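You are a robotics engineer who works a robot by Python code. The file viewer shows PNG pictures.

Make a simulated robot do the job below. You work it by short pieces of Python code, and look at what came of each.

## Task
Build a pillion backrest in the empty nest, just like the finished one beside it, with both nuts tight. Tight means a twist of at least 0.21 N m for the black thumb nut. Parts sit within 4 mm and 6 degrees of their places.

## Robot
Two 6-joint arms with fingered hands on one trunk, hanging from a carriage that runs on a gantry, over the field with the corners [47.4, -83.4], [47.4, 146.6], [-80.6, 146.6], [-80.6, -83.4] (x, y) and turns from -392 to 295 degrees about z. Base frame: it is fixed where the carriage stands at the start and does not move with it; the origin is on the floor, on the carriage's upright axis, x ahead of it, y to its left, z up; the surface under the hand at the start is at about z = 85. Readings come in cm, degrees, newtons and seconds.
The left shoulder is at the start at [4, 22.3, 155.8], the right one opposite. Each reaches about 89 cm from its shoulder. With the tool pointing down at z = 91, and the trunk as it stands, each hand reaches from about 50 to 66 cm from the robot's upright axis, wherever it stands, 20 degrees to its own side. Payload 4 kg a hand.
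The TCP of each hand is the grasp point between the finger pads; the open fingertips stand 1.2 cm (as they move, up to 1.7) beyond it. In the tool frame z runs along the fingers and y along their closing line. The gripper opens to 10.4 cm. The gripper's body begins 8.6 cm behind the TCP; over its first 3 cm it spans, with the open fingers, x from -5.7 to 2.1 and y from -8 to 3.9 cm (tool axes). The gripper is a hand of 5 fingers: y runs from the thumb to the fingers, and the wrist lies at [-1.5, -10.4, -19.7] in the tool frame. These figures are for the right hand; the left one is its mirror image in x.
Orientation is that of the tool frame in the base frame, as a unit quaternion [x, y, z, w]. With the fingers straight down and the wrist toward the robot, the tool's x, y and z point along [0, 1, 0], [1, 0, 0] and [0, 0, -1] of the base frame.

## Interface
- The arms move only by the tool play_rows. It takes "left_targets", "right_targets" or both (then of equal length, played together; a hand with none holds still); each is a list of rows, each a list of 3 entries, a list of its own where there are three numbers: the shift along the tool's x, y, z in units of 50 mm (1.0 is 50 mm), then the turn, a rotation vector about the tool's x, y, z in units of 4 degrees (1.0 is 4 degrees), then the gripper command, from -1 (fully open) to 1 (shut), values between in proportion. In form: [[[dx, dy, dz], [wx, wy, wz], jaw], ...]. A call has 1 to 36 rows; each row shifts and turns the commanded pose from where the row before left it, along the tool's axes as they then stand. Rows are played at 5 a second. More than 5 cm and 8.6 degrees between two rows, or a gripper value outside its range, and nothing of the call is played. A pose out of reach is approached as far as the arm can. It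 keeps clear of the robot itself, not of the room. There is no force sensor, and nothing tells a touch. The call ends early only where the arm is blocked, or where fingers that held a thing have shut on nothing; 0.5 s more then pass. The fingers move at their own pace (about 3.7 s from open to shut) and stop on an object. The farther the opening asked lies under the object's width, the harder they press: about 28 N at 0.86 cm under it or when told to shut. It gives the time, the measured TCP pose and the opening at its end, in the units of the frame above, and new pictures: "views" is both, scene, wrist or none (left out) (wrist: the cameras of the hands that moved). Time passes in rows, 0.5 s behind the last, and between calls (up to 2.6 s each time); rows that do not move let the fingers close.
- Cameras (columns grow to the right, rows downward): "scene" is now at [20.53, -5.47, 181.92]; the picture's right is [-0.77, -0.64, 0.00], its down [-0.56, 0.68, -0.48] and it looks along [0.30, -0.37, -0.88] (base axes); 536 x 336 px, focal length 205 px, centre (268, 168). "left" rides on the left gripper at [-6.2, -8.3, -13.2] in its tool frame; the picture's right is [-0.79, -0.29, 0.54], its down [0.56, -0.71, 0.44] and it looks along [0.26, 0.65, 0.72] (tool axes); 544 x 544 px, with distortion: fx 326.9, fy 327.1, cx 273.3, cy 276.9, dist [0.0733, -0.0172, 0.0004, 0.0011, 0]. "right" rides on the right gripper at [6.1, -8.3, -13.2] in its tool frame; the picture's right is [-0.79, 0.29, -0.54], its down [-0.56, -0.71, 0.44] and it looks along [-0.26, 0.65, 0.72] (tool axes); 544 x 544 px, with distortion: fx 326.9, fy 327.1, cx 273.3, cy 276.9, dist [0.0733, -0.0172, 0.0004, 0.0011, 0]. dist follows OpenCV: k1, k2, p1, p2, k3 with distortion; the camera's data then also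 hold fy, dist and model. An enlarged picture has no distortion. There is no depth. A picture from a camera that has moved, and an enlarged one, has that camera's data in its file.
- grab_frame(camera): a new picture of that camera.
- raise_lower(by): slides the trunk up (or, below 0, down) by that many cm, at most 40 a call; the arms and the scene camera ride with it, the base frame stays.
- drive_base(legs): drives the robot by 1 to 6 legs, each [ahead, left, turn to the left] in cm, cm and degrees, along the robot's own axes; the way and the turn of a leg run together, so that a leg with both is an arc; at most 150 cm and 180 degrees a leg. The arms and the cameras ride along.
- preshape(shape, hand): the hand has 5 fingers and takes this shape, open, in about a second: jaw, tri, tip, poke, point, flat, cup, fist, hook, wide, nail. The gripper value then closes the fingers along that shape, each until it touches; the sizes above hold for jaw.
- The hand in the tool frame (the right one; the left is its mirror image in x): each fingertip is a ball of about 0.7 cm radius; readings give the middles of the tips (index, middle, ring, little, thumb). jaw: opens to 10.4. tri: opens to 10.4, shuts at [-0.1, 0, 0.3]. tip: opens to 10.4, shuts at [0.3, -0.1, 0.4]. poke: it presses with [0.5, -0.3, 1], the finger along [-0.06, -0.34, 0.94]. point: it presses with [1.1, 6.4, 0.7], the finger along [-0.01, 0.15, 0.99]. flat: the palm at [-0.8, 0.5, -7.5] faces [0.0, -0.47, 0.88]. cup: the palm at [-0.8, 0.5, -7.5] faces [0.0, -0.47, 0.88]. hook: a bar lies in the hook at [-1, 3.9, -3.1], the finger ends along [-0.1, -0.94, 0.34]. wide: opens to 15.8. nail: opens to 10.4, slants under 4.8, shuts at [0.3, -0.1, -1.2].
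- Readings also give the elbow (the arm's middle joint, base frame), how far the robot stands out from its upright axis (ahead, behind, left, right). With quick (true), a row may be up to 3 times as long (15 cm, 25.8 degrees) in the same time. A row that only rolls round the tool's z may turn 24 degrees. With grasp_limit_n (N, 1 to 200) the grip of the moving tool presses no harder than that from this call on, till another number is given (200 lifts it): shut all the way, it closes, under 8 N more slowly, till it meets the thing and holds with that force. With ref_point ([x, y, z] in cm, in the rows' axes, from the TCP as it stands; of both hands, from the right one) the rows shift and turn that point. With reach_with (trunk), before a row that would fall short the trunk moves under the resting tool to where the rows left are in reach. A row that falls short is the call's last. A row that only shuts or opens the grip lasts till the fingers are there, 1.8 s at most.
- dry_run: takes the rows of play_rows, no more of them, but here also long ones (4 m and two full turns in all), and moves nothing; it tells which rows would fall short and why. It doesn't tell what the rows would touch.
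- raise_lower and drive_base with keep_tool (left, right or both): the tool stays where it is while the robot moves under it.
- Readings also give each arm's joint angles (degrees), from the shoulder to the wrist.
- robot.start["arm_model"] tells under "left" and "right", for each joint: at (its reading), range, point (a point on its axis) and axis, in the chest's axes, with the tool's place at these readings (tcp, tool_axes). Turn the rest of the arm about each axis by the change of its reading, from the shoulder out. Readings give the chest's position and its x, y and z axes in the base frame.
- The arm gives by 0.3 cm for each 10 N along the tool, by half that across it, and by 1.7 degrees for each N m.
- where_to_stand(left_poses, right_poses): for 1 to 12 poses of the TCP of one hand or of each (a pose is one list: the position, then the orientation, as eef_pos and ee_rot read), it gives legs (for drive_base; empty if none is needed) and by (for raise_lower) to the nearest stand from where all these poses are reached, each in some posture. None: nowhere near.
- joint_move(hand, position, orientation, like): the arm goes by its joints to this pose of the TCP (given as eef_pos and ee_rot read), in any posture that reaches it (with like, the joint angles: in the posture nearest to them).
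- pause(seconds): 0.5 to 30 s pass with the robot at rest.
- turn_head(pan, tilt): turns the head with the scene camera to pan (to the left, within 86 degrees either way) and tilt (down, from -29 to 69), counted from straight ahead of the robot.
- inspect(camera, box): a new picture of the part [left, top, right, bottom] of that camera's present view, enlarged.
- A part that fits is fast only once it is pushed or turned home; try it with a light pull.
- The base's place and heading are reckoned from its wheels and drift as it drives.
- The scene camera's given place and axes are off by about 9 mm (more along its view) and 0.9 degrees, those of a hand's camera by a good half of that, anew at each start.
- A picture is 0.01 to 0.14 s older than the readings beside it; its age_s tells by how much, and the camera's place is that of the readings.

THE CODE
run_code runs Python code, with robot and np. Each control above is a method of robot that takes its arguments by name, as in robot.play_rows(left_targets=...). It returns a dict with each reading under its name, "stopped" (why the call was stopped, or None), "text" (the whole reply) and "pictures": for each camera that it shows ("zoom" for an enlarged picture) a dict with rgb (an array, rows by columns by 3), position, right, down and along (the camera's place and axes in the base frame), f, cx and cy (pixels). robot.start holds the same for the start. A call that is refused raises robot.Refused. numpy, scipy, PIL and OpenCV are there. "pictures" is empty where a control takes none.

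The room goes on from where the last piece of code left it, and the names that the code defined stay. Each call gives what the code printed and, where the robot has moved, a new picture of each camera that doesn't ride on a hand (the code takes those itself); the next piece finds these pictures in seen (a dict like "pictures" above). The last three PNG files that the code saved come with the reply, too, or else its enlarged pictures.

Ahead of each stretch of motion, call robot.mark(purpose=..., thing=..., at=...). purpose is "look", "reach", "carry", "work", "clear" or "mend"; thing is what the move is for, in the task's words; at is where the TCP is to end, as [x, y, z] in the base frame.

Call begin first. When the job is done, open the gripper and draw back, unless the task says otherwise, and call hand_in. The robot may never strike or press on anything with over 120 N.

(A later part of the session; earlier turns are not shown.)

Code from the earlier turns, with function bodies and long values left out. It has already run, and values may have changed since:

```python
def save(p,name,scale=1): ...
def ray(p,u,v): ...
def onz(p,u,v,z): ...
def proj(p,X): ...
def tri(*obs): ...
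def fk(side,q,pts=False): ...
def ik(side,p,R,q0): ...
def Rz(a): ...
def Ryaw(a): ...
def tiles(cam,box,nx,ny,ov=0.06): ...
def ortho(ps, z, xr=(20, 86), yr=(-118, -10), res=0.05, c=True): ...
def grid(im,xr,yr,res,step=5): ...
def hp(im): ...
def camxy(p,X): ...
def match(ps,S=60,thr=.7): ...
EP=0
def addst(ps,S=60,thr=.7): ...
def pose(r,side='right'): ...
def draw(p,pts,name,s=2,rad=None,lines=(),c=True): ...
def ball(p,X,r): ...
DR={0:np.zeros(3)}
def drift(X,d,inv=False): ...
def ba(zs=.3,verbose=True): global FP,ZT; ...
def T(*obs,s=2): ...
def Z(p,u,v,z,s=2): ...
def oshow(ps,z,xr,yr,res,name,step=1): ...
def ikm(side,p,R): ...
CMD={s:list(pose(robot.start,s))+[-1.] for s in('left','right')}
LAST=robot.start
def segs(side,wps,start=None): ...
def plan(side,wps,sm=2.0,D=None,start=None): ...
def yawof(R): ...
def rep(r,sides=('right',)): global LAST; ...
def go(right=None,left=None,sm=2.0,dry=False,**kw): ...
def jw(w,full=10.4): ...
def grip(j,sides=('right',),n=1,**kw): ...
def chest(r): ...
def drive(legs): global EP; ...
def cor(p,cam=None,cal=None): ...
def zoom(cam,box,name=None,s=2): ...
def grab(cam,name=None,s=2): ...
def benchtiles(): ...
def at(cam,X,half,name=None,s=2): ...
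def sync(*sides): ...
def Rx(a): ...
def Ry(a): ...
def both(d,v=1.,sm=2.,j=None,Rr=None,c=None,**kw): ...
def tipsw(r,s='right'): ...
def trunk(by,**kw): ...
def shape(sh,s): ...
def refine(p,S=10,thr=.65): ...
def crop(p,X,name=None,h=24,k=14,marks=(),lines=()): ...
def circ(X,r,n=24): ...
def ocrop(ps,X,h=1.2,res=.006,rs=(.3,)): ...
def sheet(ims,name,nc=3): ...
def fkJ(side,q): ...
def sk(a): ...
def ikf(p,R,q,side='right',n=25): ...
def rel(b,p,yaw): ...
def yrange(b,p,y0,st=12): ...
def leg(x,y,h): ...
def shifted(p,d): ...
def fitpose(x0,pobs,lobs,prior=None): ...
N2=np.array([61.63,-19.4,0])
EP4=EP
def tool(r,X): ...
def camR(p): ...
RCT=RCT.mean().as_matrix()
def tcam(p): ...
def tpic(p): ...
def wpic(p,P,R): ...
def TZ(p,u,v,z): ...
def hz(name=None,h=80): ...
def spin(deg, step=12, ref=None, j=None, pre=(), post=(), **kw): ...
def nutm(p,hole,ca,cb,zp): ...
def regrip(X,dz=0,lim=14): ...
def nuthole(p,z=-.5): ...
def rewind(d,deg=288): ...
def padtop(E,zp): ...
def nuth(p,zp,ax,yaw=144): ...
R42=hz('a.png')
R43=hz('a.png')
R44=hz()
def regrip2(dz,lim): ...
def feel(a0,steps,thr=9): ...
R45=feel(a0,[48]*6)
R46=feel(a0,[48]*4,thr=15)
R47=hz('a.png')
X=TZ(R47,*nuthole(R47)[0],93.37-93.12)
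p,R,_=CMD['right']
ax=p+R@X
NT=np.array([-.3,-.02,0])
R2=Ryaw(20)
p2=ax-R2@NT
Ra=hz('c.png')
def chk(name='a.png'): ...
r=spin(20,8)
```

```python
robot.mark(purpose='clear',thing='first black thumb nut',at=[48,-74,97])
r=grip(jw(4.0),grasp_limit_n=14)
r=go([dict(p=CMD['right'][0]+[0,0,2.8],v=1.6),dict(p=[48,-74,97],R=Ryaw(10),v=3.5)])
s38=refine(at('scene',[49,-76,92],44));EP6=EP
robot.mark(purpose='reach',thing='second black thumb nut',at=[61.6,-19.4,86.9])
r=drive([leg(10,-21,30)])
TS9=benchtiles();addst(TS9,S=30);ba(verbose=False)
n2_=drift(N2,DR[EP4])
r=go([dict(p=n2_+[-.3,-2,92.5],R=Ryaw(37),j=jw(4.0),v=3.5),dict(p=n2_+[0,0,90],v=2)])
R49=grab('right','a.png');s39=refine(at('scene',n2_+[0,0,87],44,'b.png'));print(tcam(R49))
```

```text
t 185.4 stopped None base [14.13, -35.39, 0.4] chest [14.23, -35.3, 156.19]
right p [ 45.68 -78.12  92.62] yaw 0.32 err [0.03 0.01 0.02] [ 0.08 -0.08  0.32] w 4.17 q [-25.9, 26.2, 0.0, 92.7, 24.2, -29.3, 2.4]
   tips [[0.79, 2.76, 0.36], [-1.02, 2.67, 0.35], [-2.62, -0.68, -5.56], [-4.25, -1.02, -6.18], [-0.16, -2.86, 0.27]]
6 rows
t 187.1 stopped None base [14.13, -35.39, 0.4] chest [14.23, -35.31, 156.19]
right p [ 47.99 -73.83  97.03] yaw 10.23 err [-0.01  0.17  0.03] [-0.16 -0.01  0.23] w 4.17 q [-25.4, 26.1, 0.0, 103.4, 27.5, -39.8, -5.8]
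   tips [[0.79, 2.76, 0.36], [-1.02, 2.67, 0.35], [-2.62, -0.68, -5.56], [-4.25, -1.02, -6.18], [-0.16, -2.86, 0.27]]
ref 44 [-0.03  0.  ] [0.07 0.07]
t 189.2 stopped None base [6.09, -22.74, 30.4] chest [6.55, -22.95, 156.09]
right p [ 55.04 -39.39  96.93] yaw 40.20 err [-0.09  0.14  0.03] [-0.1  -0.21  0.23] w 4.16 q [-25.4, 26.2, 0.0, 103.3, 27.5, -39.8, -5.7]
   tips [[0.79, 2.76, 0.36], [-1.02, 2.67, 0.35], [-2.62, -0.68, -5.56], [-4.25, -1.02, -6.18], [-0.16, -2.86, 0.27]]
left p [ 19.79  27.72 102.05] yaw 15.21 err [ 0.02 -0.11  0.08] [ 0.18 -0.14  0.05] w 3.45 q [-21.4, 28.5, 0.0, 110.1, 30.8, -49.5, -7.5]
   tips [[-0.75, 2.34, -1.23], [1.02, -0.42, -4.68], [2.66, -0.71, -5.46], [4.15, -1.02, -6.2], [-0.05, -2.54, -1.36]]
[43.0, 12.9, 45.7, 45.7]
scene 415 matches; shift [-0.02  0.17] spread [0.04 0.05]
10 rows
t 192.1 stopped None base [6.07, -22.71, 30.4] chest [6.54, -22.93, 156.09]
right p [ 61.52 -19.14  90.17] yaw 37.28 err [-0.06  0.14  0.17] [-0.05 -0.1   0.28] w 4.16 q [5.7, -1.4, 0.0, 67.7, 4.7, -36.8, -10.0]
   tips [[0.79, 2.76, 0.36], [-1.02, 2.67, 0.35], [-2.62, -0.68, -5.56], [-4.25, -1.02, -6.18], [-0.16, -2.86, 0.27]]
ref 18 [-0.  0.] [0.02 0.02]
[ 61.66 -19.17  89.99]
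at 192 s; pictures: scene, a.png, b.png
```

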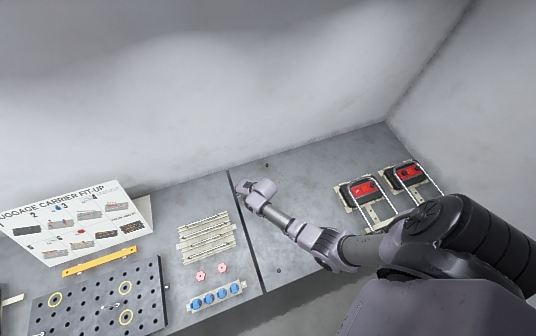

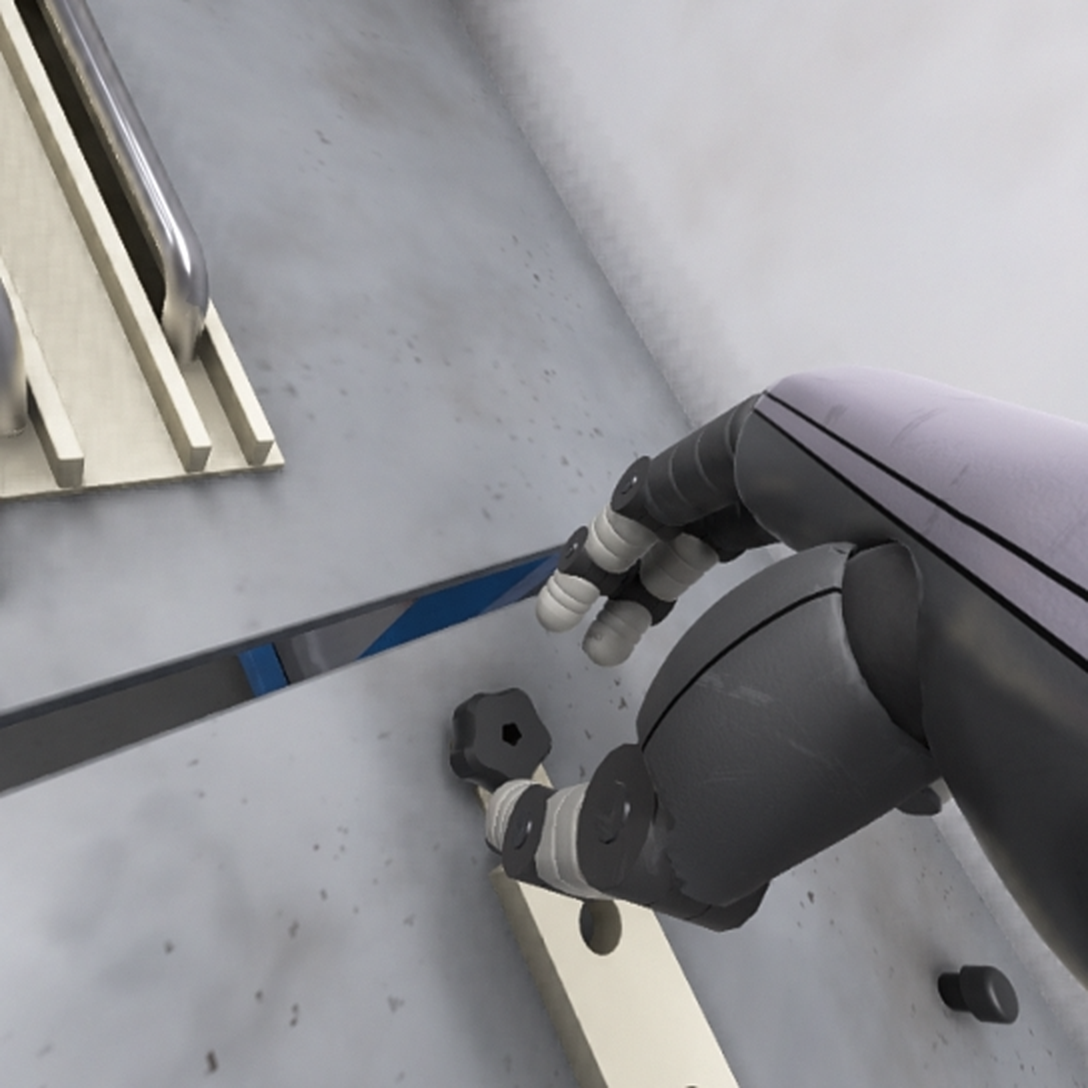

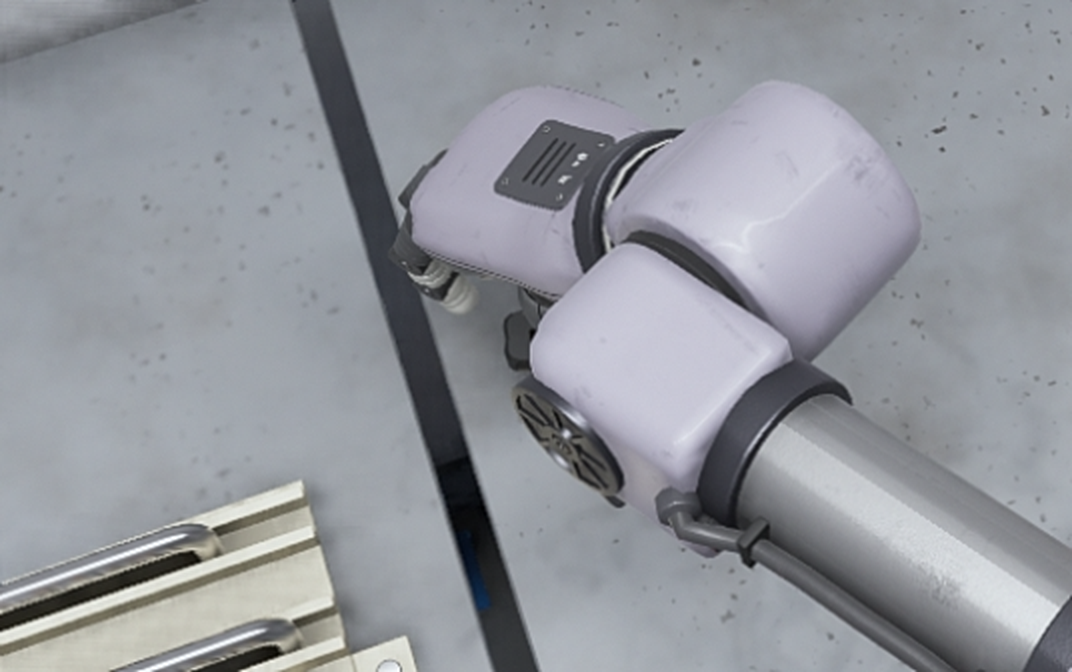

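```python
import inspect as _i
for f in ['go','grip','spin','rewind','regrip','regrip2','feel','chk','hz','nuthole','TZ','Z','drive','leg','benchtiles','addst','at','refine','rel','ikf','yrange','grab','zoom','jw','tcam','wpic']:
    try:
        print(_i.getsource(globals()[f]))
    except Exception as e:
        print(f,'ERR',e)
print(CMD)
p=grab('right','R50')
```

```text
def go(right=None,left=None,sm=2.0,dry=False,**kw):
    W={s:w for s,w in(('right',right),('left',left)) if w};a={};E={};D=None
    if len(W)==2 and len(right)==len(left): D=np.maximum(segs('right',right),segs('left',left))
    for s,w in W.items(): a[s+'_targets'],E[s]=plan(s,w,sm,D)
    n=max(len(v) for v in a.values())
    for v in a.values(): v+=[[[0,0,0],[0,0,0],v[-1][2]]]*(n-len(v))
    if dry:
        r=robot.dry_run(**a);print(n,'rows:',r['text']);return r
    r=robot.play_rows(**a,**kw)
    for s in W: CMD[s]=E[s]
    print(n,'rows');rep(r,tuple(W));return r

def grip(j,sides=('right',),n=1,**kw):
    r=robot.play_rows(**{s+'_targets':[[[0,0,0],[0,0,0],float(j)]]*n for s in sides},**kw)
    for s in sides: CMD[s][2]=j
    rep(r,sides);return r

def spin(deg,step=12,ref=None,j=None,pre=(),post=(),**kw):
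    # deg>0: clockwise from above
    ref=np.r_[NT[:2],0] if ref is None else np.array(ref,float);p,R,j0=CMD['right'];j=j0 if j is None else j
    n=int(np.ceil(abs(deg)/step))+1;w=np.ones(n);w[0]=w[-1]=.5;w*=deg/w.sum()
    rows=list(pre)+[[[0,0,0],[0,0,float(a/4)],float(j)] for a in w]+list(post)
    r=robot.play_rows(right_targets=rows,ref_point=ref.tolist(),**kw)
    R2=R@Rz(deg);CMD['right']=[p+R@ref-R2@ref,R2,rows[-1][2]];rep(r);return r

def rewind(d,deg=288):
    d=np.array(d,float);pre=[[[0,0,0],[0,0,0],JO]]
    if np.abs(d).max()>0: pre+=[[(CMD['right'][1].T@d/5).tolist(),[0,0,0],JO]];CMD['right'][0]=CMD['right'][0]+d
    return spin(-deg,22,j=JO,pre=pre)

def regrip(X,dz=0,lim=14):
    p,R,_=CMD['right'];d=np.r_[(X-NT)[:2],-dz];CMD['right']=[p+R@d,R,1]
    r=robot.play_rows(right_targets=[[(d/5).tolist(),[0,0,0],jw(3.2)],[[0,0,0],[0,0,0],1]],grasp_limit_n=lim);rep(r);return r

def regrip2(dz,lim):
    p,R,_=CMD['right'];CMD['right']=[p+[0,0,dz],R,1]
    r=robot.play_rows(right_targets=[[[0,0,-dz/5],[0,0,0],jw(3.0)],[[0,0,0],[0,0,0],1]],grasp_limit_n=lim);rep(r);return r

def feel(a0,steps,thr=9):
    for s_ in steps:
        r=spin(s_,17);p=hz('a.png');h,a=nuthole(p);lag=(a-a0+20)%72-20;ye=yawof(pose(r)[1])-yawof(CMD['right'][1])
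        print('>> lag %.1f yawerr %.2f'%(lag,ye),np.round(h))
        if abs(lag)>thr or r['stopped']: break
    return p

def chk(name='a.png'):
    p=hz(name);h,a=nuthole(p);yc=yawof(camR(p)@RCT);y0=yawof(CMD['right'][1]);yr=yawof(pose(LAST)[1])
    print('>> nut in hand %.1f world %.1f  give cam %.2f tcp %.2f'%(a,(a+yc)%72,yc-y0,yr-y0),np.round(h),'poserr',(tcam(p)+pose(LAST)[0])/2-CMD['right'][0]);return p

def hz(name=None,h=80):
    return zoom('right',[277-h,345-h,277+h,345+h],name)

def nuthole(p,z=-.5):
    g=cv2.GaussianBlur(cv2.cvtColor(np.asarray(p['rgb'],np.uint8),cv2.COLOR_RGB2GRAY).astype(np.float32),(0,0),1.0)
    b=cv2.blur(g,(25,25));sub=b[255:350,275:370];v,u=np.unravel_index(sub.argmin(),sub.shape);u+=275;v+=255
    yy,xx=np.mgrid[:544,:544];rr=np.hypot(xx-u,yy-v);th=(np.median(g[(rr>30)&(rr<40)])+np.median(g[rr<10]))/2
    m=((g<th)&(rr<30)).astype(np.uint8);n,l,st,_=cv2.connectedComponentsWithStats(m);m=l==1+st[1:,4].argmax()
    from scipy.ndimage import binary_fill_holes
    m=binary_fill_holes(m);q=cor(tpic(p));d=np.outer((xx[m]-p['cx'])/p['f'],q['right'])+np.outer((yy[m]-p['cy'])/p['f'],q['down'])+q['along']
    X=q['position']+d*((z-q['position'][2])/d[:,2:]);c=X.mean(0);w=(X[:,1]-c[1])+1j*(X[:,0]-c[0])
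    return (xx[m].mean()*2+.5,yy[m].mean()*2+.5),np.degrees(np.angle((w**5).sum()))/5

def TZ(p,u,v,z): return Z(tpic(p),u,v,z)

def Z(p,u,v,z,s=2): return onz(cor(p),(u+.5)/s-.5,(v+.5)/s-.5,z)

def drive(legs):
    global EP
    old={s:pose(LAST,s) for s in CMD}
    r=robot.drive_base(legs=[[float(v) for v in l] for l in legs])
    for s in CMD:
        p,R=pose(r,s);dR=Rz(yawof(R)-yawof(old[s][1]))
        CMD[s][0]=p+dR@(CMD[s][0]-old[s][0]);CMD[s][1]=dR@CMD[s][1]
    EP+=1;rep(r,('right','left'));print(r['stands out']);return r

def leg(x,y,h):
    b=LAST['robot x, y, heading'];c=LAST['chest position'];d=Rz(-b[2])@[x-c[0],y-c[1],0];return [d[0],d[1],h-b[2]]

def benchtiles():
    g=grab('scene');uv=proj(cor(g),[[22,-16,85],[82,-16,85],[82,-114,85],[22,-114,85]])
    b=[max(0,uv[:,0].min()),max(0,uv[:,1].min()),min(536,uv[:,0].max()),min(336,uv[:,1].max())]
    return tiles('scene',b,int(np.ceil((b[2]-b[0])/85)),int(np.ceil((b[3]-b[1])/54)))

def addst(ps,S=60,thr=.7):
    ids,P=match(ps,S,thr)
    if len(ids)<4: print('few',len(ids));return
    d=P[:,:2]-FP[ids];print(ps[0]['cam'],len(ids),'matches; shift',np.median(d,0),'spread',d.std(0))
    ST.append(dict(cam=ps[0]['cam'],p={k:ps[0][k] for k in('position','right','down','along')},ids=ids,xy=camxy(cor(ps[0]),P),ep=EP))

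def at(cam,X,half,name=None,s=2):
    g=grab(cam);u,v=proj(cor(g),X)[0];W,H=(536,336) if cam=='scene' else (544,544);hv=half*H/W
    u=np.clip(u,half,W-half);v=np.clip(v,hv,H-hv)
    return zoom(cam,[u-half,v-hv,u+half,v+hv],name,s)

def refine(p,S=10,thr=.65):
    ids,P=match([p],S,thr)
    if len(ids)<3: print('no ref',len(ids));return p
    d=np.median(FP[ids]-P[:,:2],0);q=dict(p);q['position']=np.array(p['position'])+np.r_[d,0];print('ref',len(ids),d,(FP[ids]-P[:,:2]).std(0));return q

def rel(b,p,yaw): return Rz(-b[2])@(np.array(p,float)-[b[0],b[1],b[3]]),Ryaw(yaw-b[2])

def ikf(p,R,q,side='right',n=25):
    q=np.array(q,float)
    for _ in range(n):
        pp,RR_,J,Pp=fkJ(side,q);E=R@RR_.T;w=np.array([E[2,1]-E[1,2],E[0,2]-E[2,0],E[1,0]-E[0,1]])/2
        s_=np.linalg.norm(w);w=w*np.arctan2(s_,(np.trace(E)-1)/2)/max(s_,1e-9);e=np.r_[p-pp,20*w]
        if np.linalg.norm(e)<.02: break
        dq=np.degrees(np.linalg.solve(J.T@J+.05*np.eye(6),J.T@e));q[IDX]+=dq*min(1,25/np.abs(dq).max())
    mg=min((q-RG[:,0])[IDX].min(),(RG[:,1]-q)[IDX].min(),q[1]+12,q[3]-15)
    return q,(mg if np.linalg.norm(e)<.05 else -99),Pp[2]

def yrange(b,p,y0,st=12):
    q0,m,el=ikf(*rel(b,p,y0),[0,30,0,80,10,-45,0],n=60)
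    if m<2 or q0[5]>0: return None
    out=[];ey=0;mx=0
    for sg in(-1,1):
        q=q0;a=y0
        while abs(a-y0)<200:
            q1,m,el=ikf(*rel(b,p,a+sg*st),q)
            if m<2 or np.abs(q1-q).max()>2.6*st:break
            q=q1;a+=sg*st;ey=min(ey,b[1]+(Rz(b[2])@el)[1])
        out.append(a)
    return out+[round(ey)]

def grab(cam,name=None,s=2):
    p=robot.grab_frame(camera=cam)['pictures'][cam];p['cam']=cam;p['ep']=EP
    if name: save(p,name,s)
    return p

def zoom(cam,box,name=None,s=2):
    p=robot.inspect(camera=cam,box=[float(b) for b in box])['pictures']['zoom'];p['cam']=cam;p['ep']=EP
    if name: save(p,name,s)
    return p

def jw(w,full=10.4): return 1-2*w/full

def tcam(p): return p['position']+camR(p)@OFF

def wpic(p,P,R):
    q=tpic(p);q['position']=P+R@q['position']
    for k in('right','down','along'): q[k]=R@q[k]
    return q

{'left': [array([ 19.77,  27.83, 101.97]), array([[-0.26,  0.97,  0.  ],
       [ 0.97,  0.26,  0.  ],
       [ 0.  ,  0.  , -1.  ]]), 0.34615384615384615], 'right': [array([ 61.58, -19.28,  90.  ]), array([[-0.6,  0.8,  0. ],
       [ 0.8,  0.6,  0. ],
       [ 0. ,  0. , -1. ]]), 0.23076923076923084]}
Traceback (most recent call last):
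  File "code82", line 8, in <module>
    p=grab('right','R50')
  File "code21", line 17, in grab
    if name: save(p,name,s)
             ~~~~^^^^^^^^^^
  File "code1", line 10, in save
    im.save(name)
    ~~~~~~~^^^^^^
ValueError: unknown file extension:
at 192 s; pictures: none, as the robot has not moved
```

```python
p=grab('right','R50.png'); q=hz('R50z.png'); print(LAST['text'])
```

```text
time_s: 192.1
left_eef_pos: [19.76, 27.74, 102.05]
left_ee_rot: [0.607, 0.795, 0.002, 0.0]
left_width: 3.45
left_shape: nail
left_fingertips: [[-0.75, 2.34, -1.23], [1.02, -0.42, -4.68], [2.66, -0.71, -5.46], [4.15, -1.02, -6.2], [-0.05, -2.54, -1.36]]
left_joint angles: [-21.4, 28.6, 0.0, 110.1, 30.8, -49.5, -7.5]
left_elbow: [-16.71, 8.26, 126.95]
right_eef_pos: [61.52, -19.14, 90.17]
right_ee_rot: [0.444, 0.896, 0.0, 0.001]
right_width: 4.16
right_shape: tri
right_fingertips: [[0.79, 2.76, 0.36], [-1.02, 2.67, 0.35], [-2.62, -0.68, -5.56], [-4.25, -1.02, -6.18], [-0.16, -2.86, 0.27]]
right_joint angles: [5.7, -1.4, 0.0, 67.7, 4.7, -36.8, -10.0]
right_elbow: [26.26, -36.08, 122.14]
right joints allow a turn about the tool's z of: [100.0, -80.0]
trunk travel left (down, up): [-73.4, 6.6]
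robot x, y, heading: [6.07, -22.71, 30.4]
stands out: [55.7, 10.3, 45.7, 31.2]
chest position: [6.54, -22.93, 156.09]
chest axes: [[0.8626, 0.5059, 0.0], [-0.5059, 0.8626, 0.0], [0.0, 0.0, 1.0]]
head pan, tilt: [-50.3, 61.5]
at 192 s; pictures: R50.png, R50z.png
```

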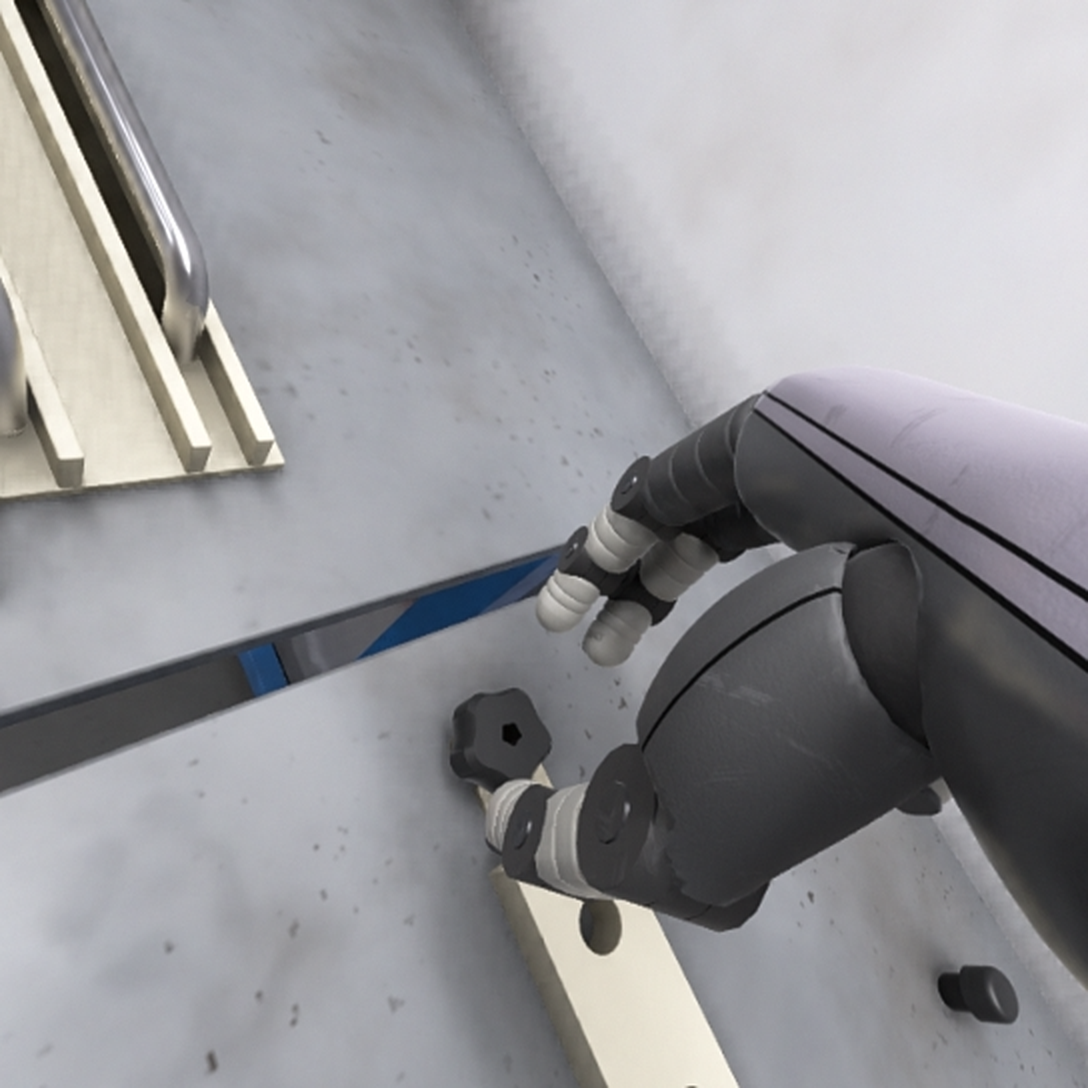

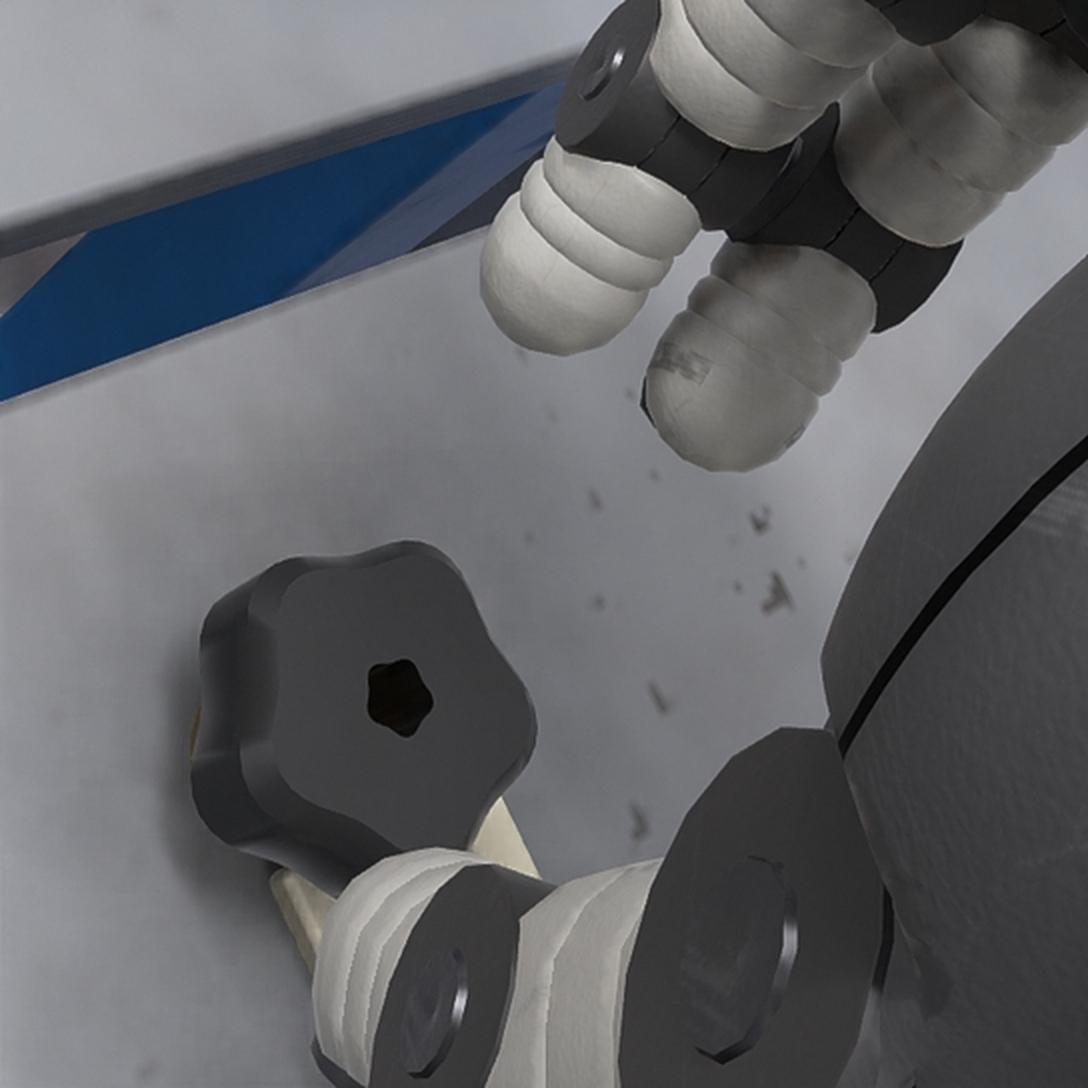

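```python
X=TZ(p,511,734,2.62);X1=TZ(p,507,729,2.62);print(X,X1)
P0,R0,_=CMD['right'];d=R0@np.r_[(X-X1)[:2],0]*.7
tgt=np.r_[(P0+d)[:2],86.75];print(tgt)
robot.mark(purpose='reach',thing='second black thumb nut',at=tgt.tolist())
go(right=[dict(p=tgt,R=R0,j=jw(3.7),n=4)])
q=hz('R51.png')
```

```text
[-0.12 -0.02  2.62] [0.05 0.04 2.62]
[ 61.61 -19.4   86.75]
6 rows
t 193.6 stopped None base [6.07, -22.71, 30.4] chest [6.54, -22.92, 156.09]
right p [ 61.6  -19.19  86.95] yaw 37.28 err [-0.01  0.21  0.2 ] [0.   0.   0.28] w 3.84 q [8.8, -1.2, 0.0, 57.4, 6.1, -29.7, -11.3]
   tips [[0.84, 2.49, 0.37], [-1.04, 2.61, 0.37], [-2.65, -0.72, -5.52], [-4.25, -1.02, -6.18], [-0.04, -2.64, 0.28]]
at 194 s; pictures: scene, R51.png
```

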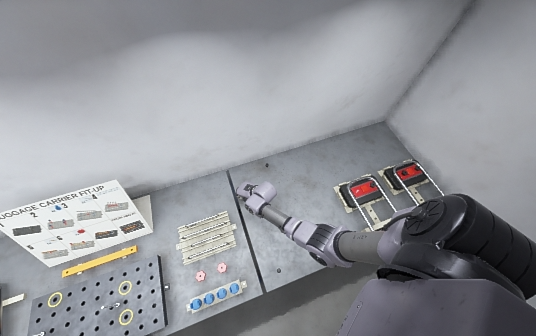

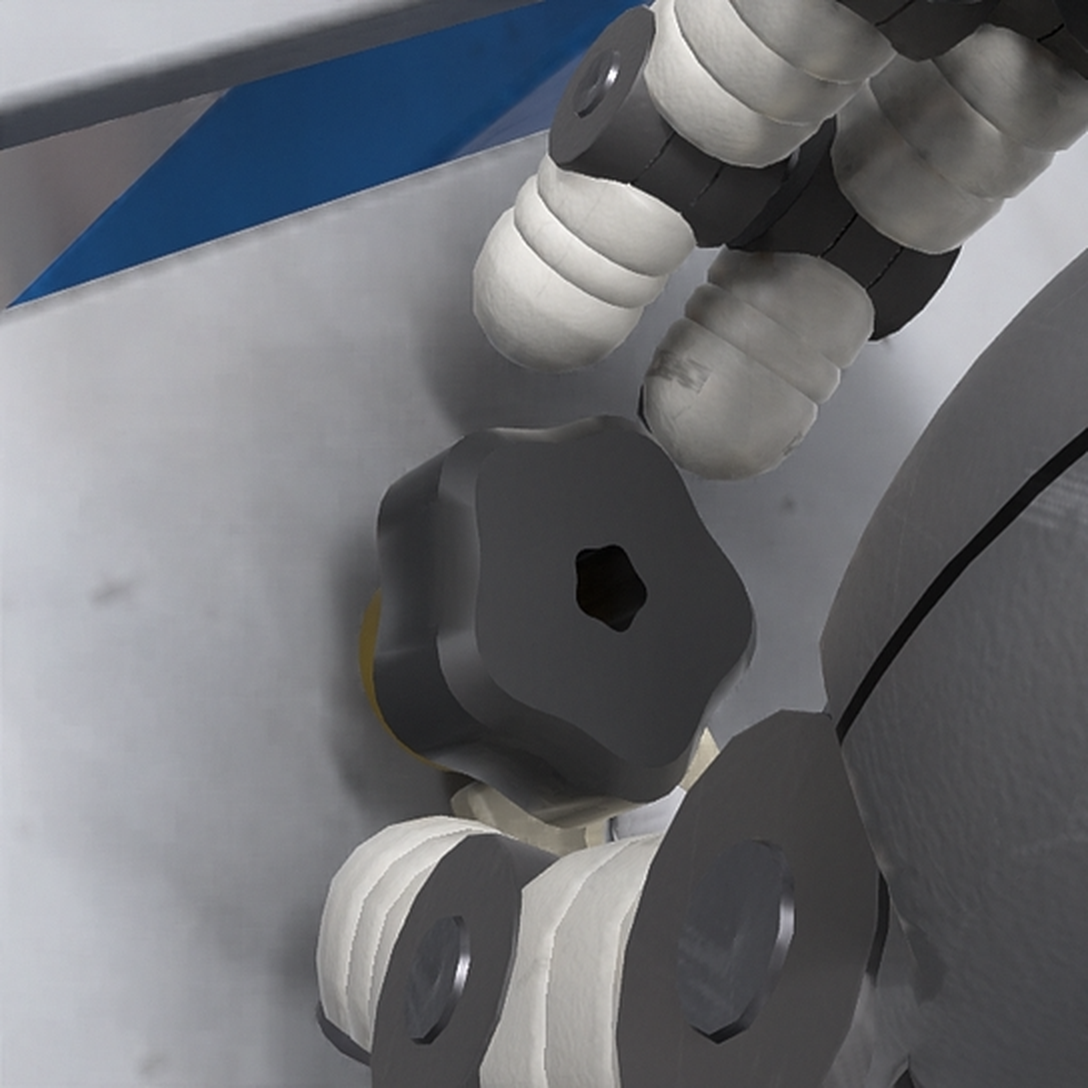

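```python
for z in(-.7,-.6,-.5,-.4): print(TZ(q,610,588,z))
print(tcam(q))
r=grip(1,grasp_limit_n=14)
q=hz('R52.png');print(nuthole(q))
```

```text
[ 0.01 -0.15 -0.7 ]
[-0.04 -0.09 -0.6 ]
[-0.09 -0.03 -0.5 ]
[-0.14  0.04 -0.4 ]
[ 61.61 -19.3   86.86]
t 195.3 stopped None base [6.07, -22.72, 30.4] chest [6.54, -22.93, 156.09]
right p [ 61.57 -19.19  86.94] yaw 37.28 err [-0.04  0.21  0.19] [-0.1   0.05  0.28] w 2.08 q [8.8, -1.2, 0.0, 57.5, 6.0, -29.7, -11.3]
   tips [[0.66, 1.67, 0.43], [-1.0, 1.6, 0.33], [-2.51, -0.7, -6.18], [-4.17, -1.03, -6.63], [0.02, -1.85, 0.32]]
((np.float64(617.4723756906077), np.float64(585.3747697974218)), np.float64(3.2763990426353713))
at 195 s; pictures: scene, R52.png
```

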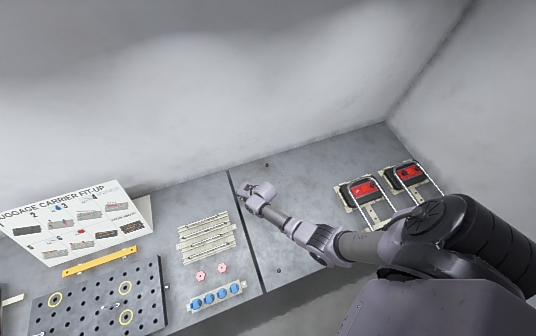

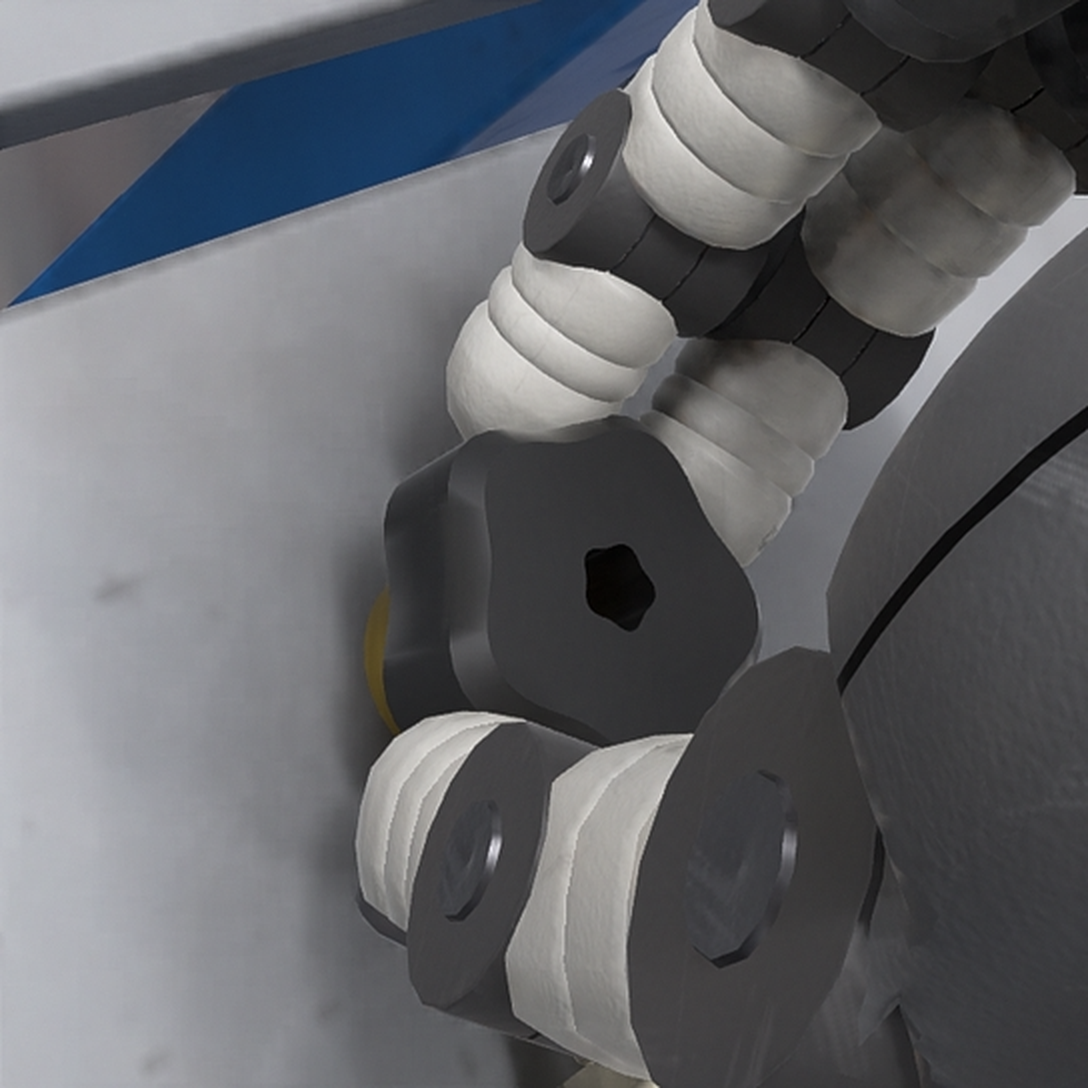

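```python
robot.mark(purpose='carry',thing='second black thumb nut',at=[45.55,-70.37,92.8])
P0,R0,_=CMD['right']
go(right=[dict(p=P0+[0,0,2.5],R=R0,j=1,n=3),dict(p=P0+[-1.5,-4,10],R=Ryaw(50),j=1,n=4)])
q=hz('R53.png');print(nuthole(q))
```

```text
9 rows
t 197.5 stopped None base [6.07, -22.71, 30.4] chest [6.53, -22.92, 156.09]
right p [ 59.91 -23.2   96.9 ] yaw 50.23 err [-0.2   0.2   0.15] [-0.12 -0.32  0.23] w 1.97 q [-2.3, 5.8, 0.0, 91.1, 20.0, -54.0, -24.5]
   tips [[0.66, 1.6, 0.32], [-1.0, 1.6, 0.33], [-2.65, -0.54, -6.58], [-4.27, -0.7, -7.17], [-0.02, -1.86, 0.28]]
((np.float64(623.5120036934442), np.float64(591.0798707294553)), np.float64(4.60514275600411))
at 198 s; pictures: scene, R53.png
```

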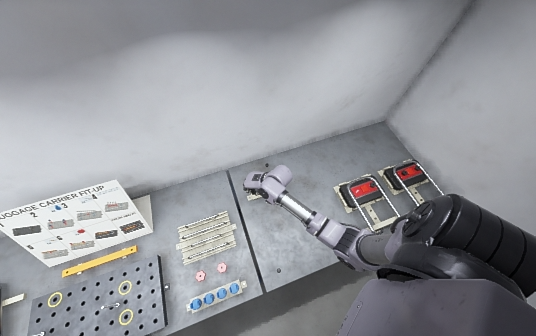

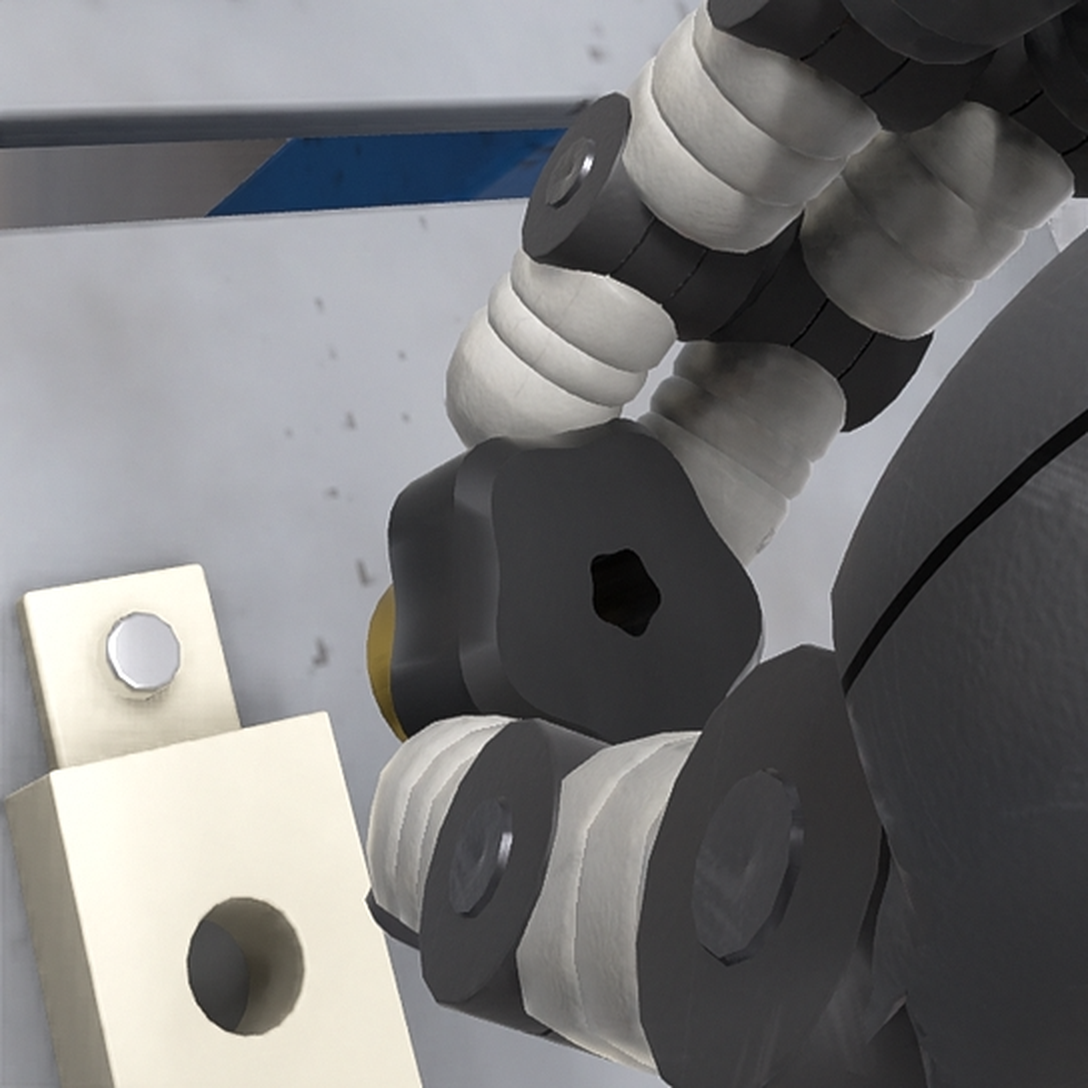

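```python
for bx in(10,14,17):
  for by in(-28,-32,-36):
    for h in (0,10):
      b=(bx,by,h,156.09)
      ms=[];q0=ikf(*rel(b,[45.55,-70.37,92.7],0),[0,30,0,80,10,-45,0],n=60)[0]
      for sg in(1,-1):
        q=q0
        for a in range(0,145,12):
            q,m,el=ikf(*rel(b,[45.55,-70.37,92.7],sg*a),q);ms.append(m)
      print(b,yrange(b,[45.55,-70.37,92.7],0),round(min(ms),1))
```

```text
(10, -28, 0, 156.09) [-168, 144, -69] 11.6
(10, -28, 10, 156.09) [-168, 156, -74] 12.0
(10, -32, 0, 156.09) [-168, 156, -71] 9.0
(10, -32, 10, 156.09) [-156, 168, -77] 10.0
(10, -36, 0, 156.09) [-168, 156, -73] 7.2
(10, -36, 10, 156.09) [-156, 168, -78] 8.4
(14, -28, 0, 156.09) [-168, 156, -71] 7.9
(14, -28, 10, 156.09) [-156, 168, -76] 11.0
(14, -32, 0, 156.09) [-168, 156, -73] 6.1
(14, -32, 10, 156.09) [-156, 168, -78] 8.9
(14, -36, 0, 156.09) [-168, 156, -74] 4.8
(14, -36, 10, 156.09) [-156, 168, -80] 7.4
(17, -28, 0, 156.09) [-168, 156, -72] 7.0
(17, -28, 10, 156.09) [-156, 0, -68] 10.8
(17, -32, 0, 156.09) [-168, 156, -74] 5.4
(17, -32, 10, 156.09) [-156, 168, -79] 8.7
(17, -36, 0, 156.09) [-168, 144, -75] 4.2
(17, -36, 10, 156.09) [-156, 168, -81] 7.3
at 198 s; pictures: none, as the robot has not moved
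```

```python
drive([leg(14,-32,10)])
TS10=benchtiles();addst(TS10,S=30);ba(verbose=False);print(EP,DR[EP])
s=at('scene',[[45.55,-74.3,91.5]],22,'s50.png');s50=s
```

```text
t 199.3 stopped None base [12.24, -32.91, 9.5] chest [12.24, -33.0, 156.14]
right p [ 62.06 -52.47  96.77] yaw 29.17 err [-0.12  0.26  0.15] [-0.17 -0.3   0.23] w 1.98 q [-2.2, 5.9, 0.0, 91.0, 20.0, -54.1, -24.4]
   tips [[0.66, 1.6, 0.32], [-1.03, 1.6, 0.4], [-2.65, -0.54, -6.58], [-4.27, -0.7, -7.17], [0.02, -1.8, 0.35]]
left p [ 42.59   9.67 102.19] yaw -5.75 err [-0.05 -0.07  0.08] [ 0.23 -0.26  0.12] w 3.45 q [-21.4, 28.6, 0.0, 110.1, 30.8, -49.5, -7.5]
   tips [[-0.75, 2.34, -1.23], [1.02, -0.42, -4.68], [2.66, -0.71, -5.46], [4.15, -1.02, -6.2], [-0.05, -2.54, -1.36]]
[51.6, 10.3, 45.7, 36.6]
scene 434 matches; shift [ 0.05 -0.1 ] spread [0.08 0.14]
8 [0. 0. 0.]
at 199 s; pictures: scene, s50.png
```

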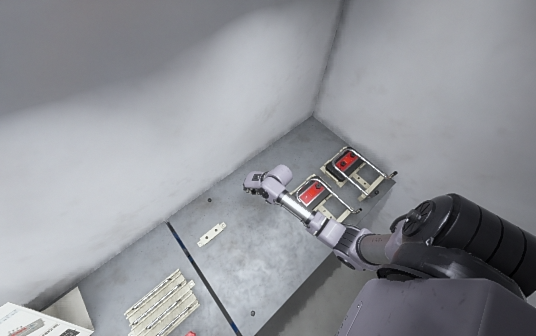

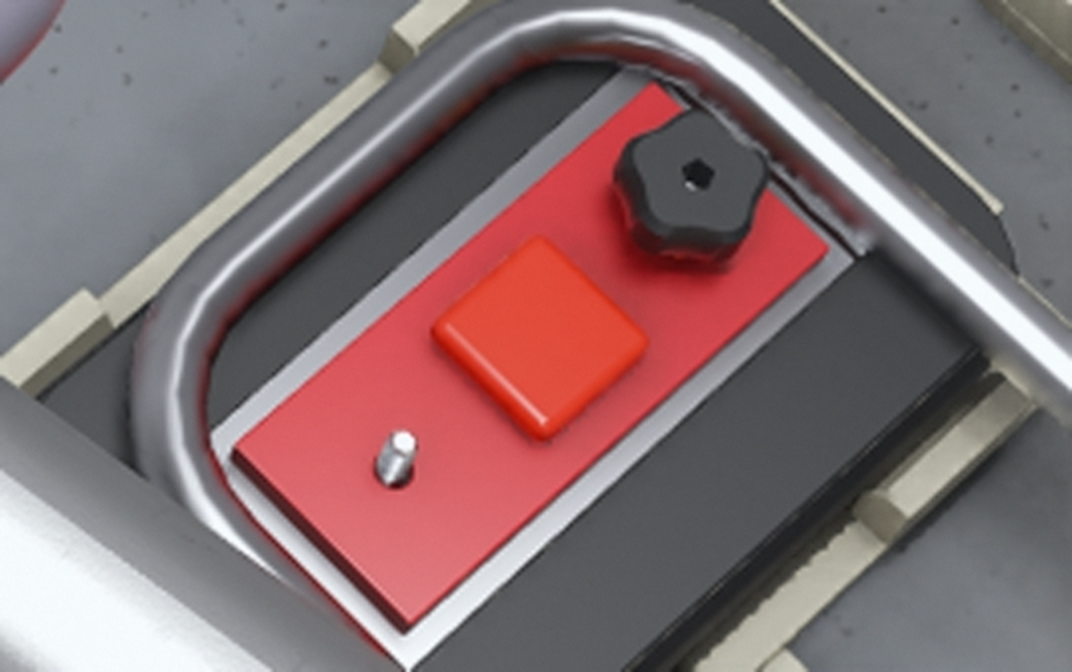

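```python
print(EP,len(DR),DR)
A=Z(s50,403,442,92.27);print(A, Z(s50,697,174,93.15))
b=(12.24,-33,9.5,156.1)
print(yrange(b,[45.55,-70.37,92.7],0))
q=hz('R54.png');h,a=nuthole(q);print(h,a)
for z in(-.7,-.6,-.5,-.4): print(TZ(q,*h,z))
P0,R0,_=CMD['right']
go(right=[dict(p=np.r_[A[:2],95.9],R=Ryaw(150),j=1)],dry=True)
```

```text
8 9 {8: array([0., 0., 0.]), 0: array([ 0.07, -0.11, -0.02]), 1: array([0.03, 0.03, 0.  ]), 2: array([-0.  ,  0.05, -0.  ]), 3: array([ 0.03,  0.18, -0.02]), 4: array([ 0.01, -0.01, -0.01]), 5: array([-0.01, -0.1 , -0.01]), 6: array([ 0.05,  0.02, -0.  ]), 7: array([ 0.07, -0.13, -0.  ])}
[ 45.65 -70.43  92.27] [ 45.61 -78.43  93.15]
[-156, 168, -78]
(np.float64(621.5138504155125), np.float64(590.2839335180056)) 4.939489617517881
[-0.08 -0.12 -0.7 ]
[-0.13 -0.05 -0.6 ]
[-0.18  0.01 -0.5 ]
[-0.24  0.07 -0.4 ]
18 rows: every row is in reach
right fingertips at the last pose, as now bent (base frame): [[43.8, -70.0, 95.8], [44.6, -68.5, 95.7], [47.3, -68.0, 102.7], [48.3, -66.7, 103.2], [47.1, -71.0, 95.8]]
at 199 s; pictures: scene, R54.png
```

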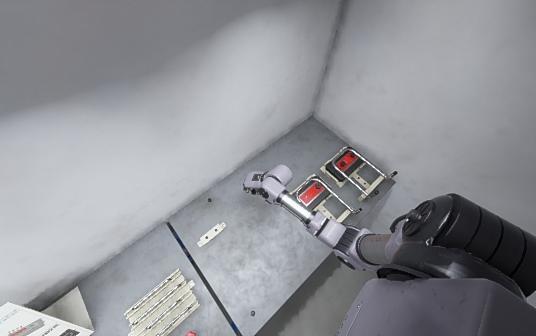

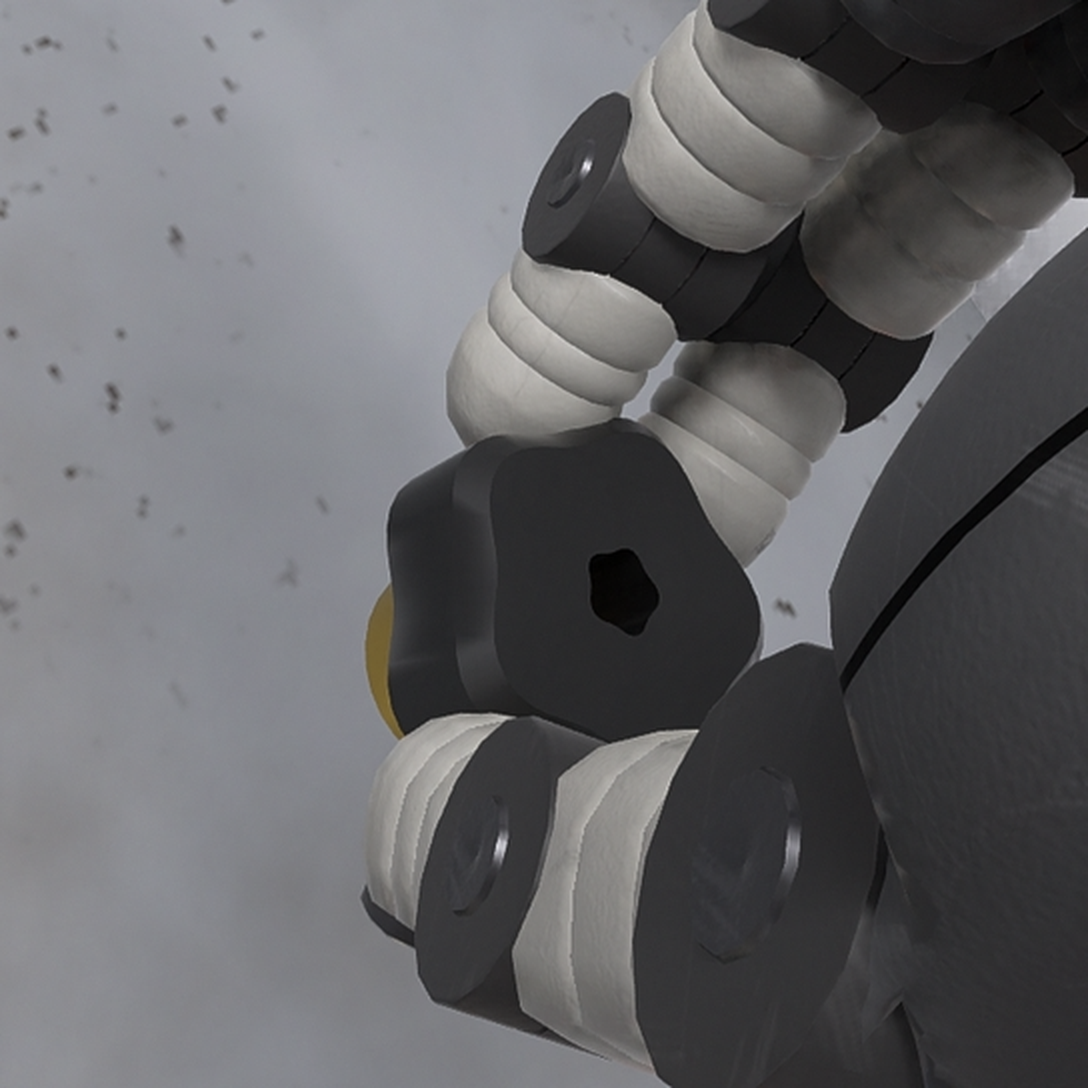

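```python
NT=np.array([-.18,.01,0]);R1=Ryaw(150)
tgt=np.r_[45.62,-70.42,95.9]-R1@NT
go(right=[dict(p=tgt,R=R1,j=1)])
q=hz('R55.png');print(nuthole(q),tcam(q));q55=q
g=grab('right','R56.png')
```

```text
18 rows
t 204.0 stopped None base [12.25, -32.95, 9.5] chest [12.25, -33.03, 156.14]
right p [ 45.63 -70.24  96.  ] yaw 150.26 err [0.09 0.34 0.1 ] [-0.31  0.08  0.26] w 1.89 q [-0.7, 27.3, 0.0, 80.7, 49.1, -111.3, -142.6]
   tips [[0.66, 1.55, 0.4], [-1.03, 1.6, 0.4], [-2.65, -0.54, -6.58], [-4.27, -0.7, -7.17], [0.15, -1.8, 0.34]]
((np.float64(613.2305282005372), np.float64(585.8948075201432)), np.float64(4.672454065686177)) [ 45.5  -70.17  95.92]
at 204 s; pictures: scene, R55.png, R56.png
```

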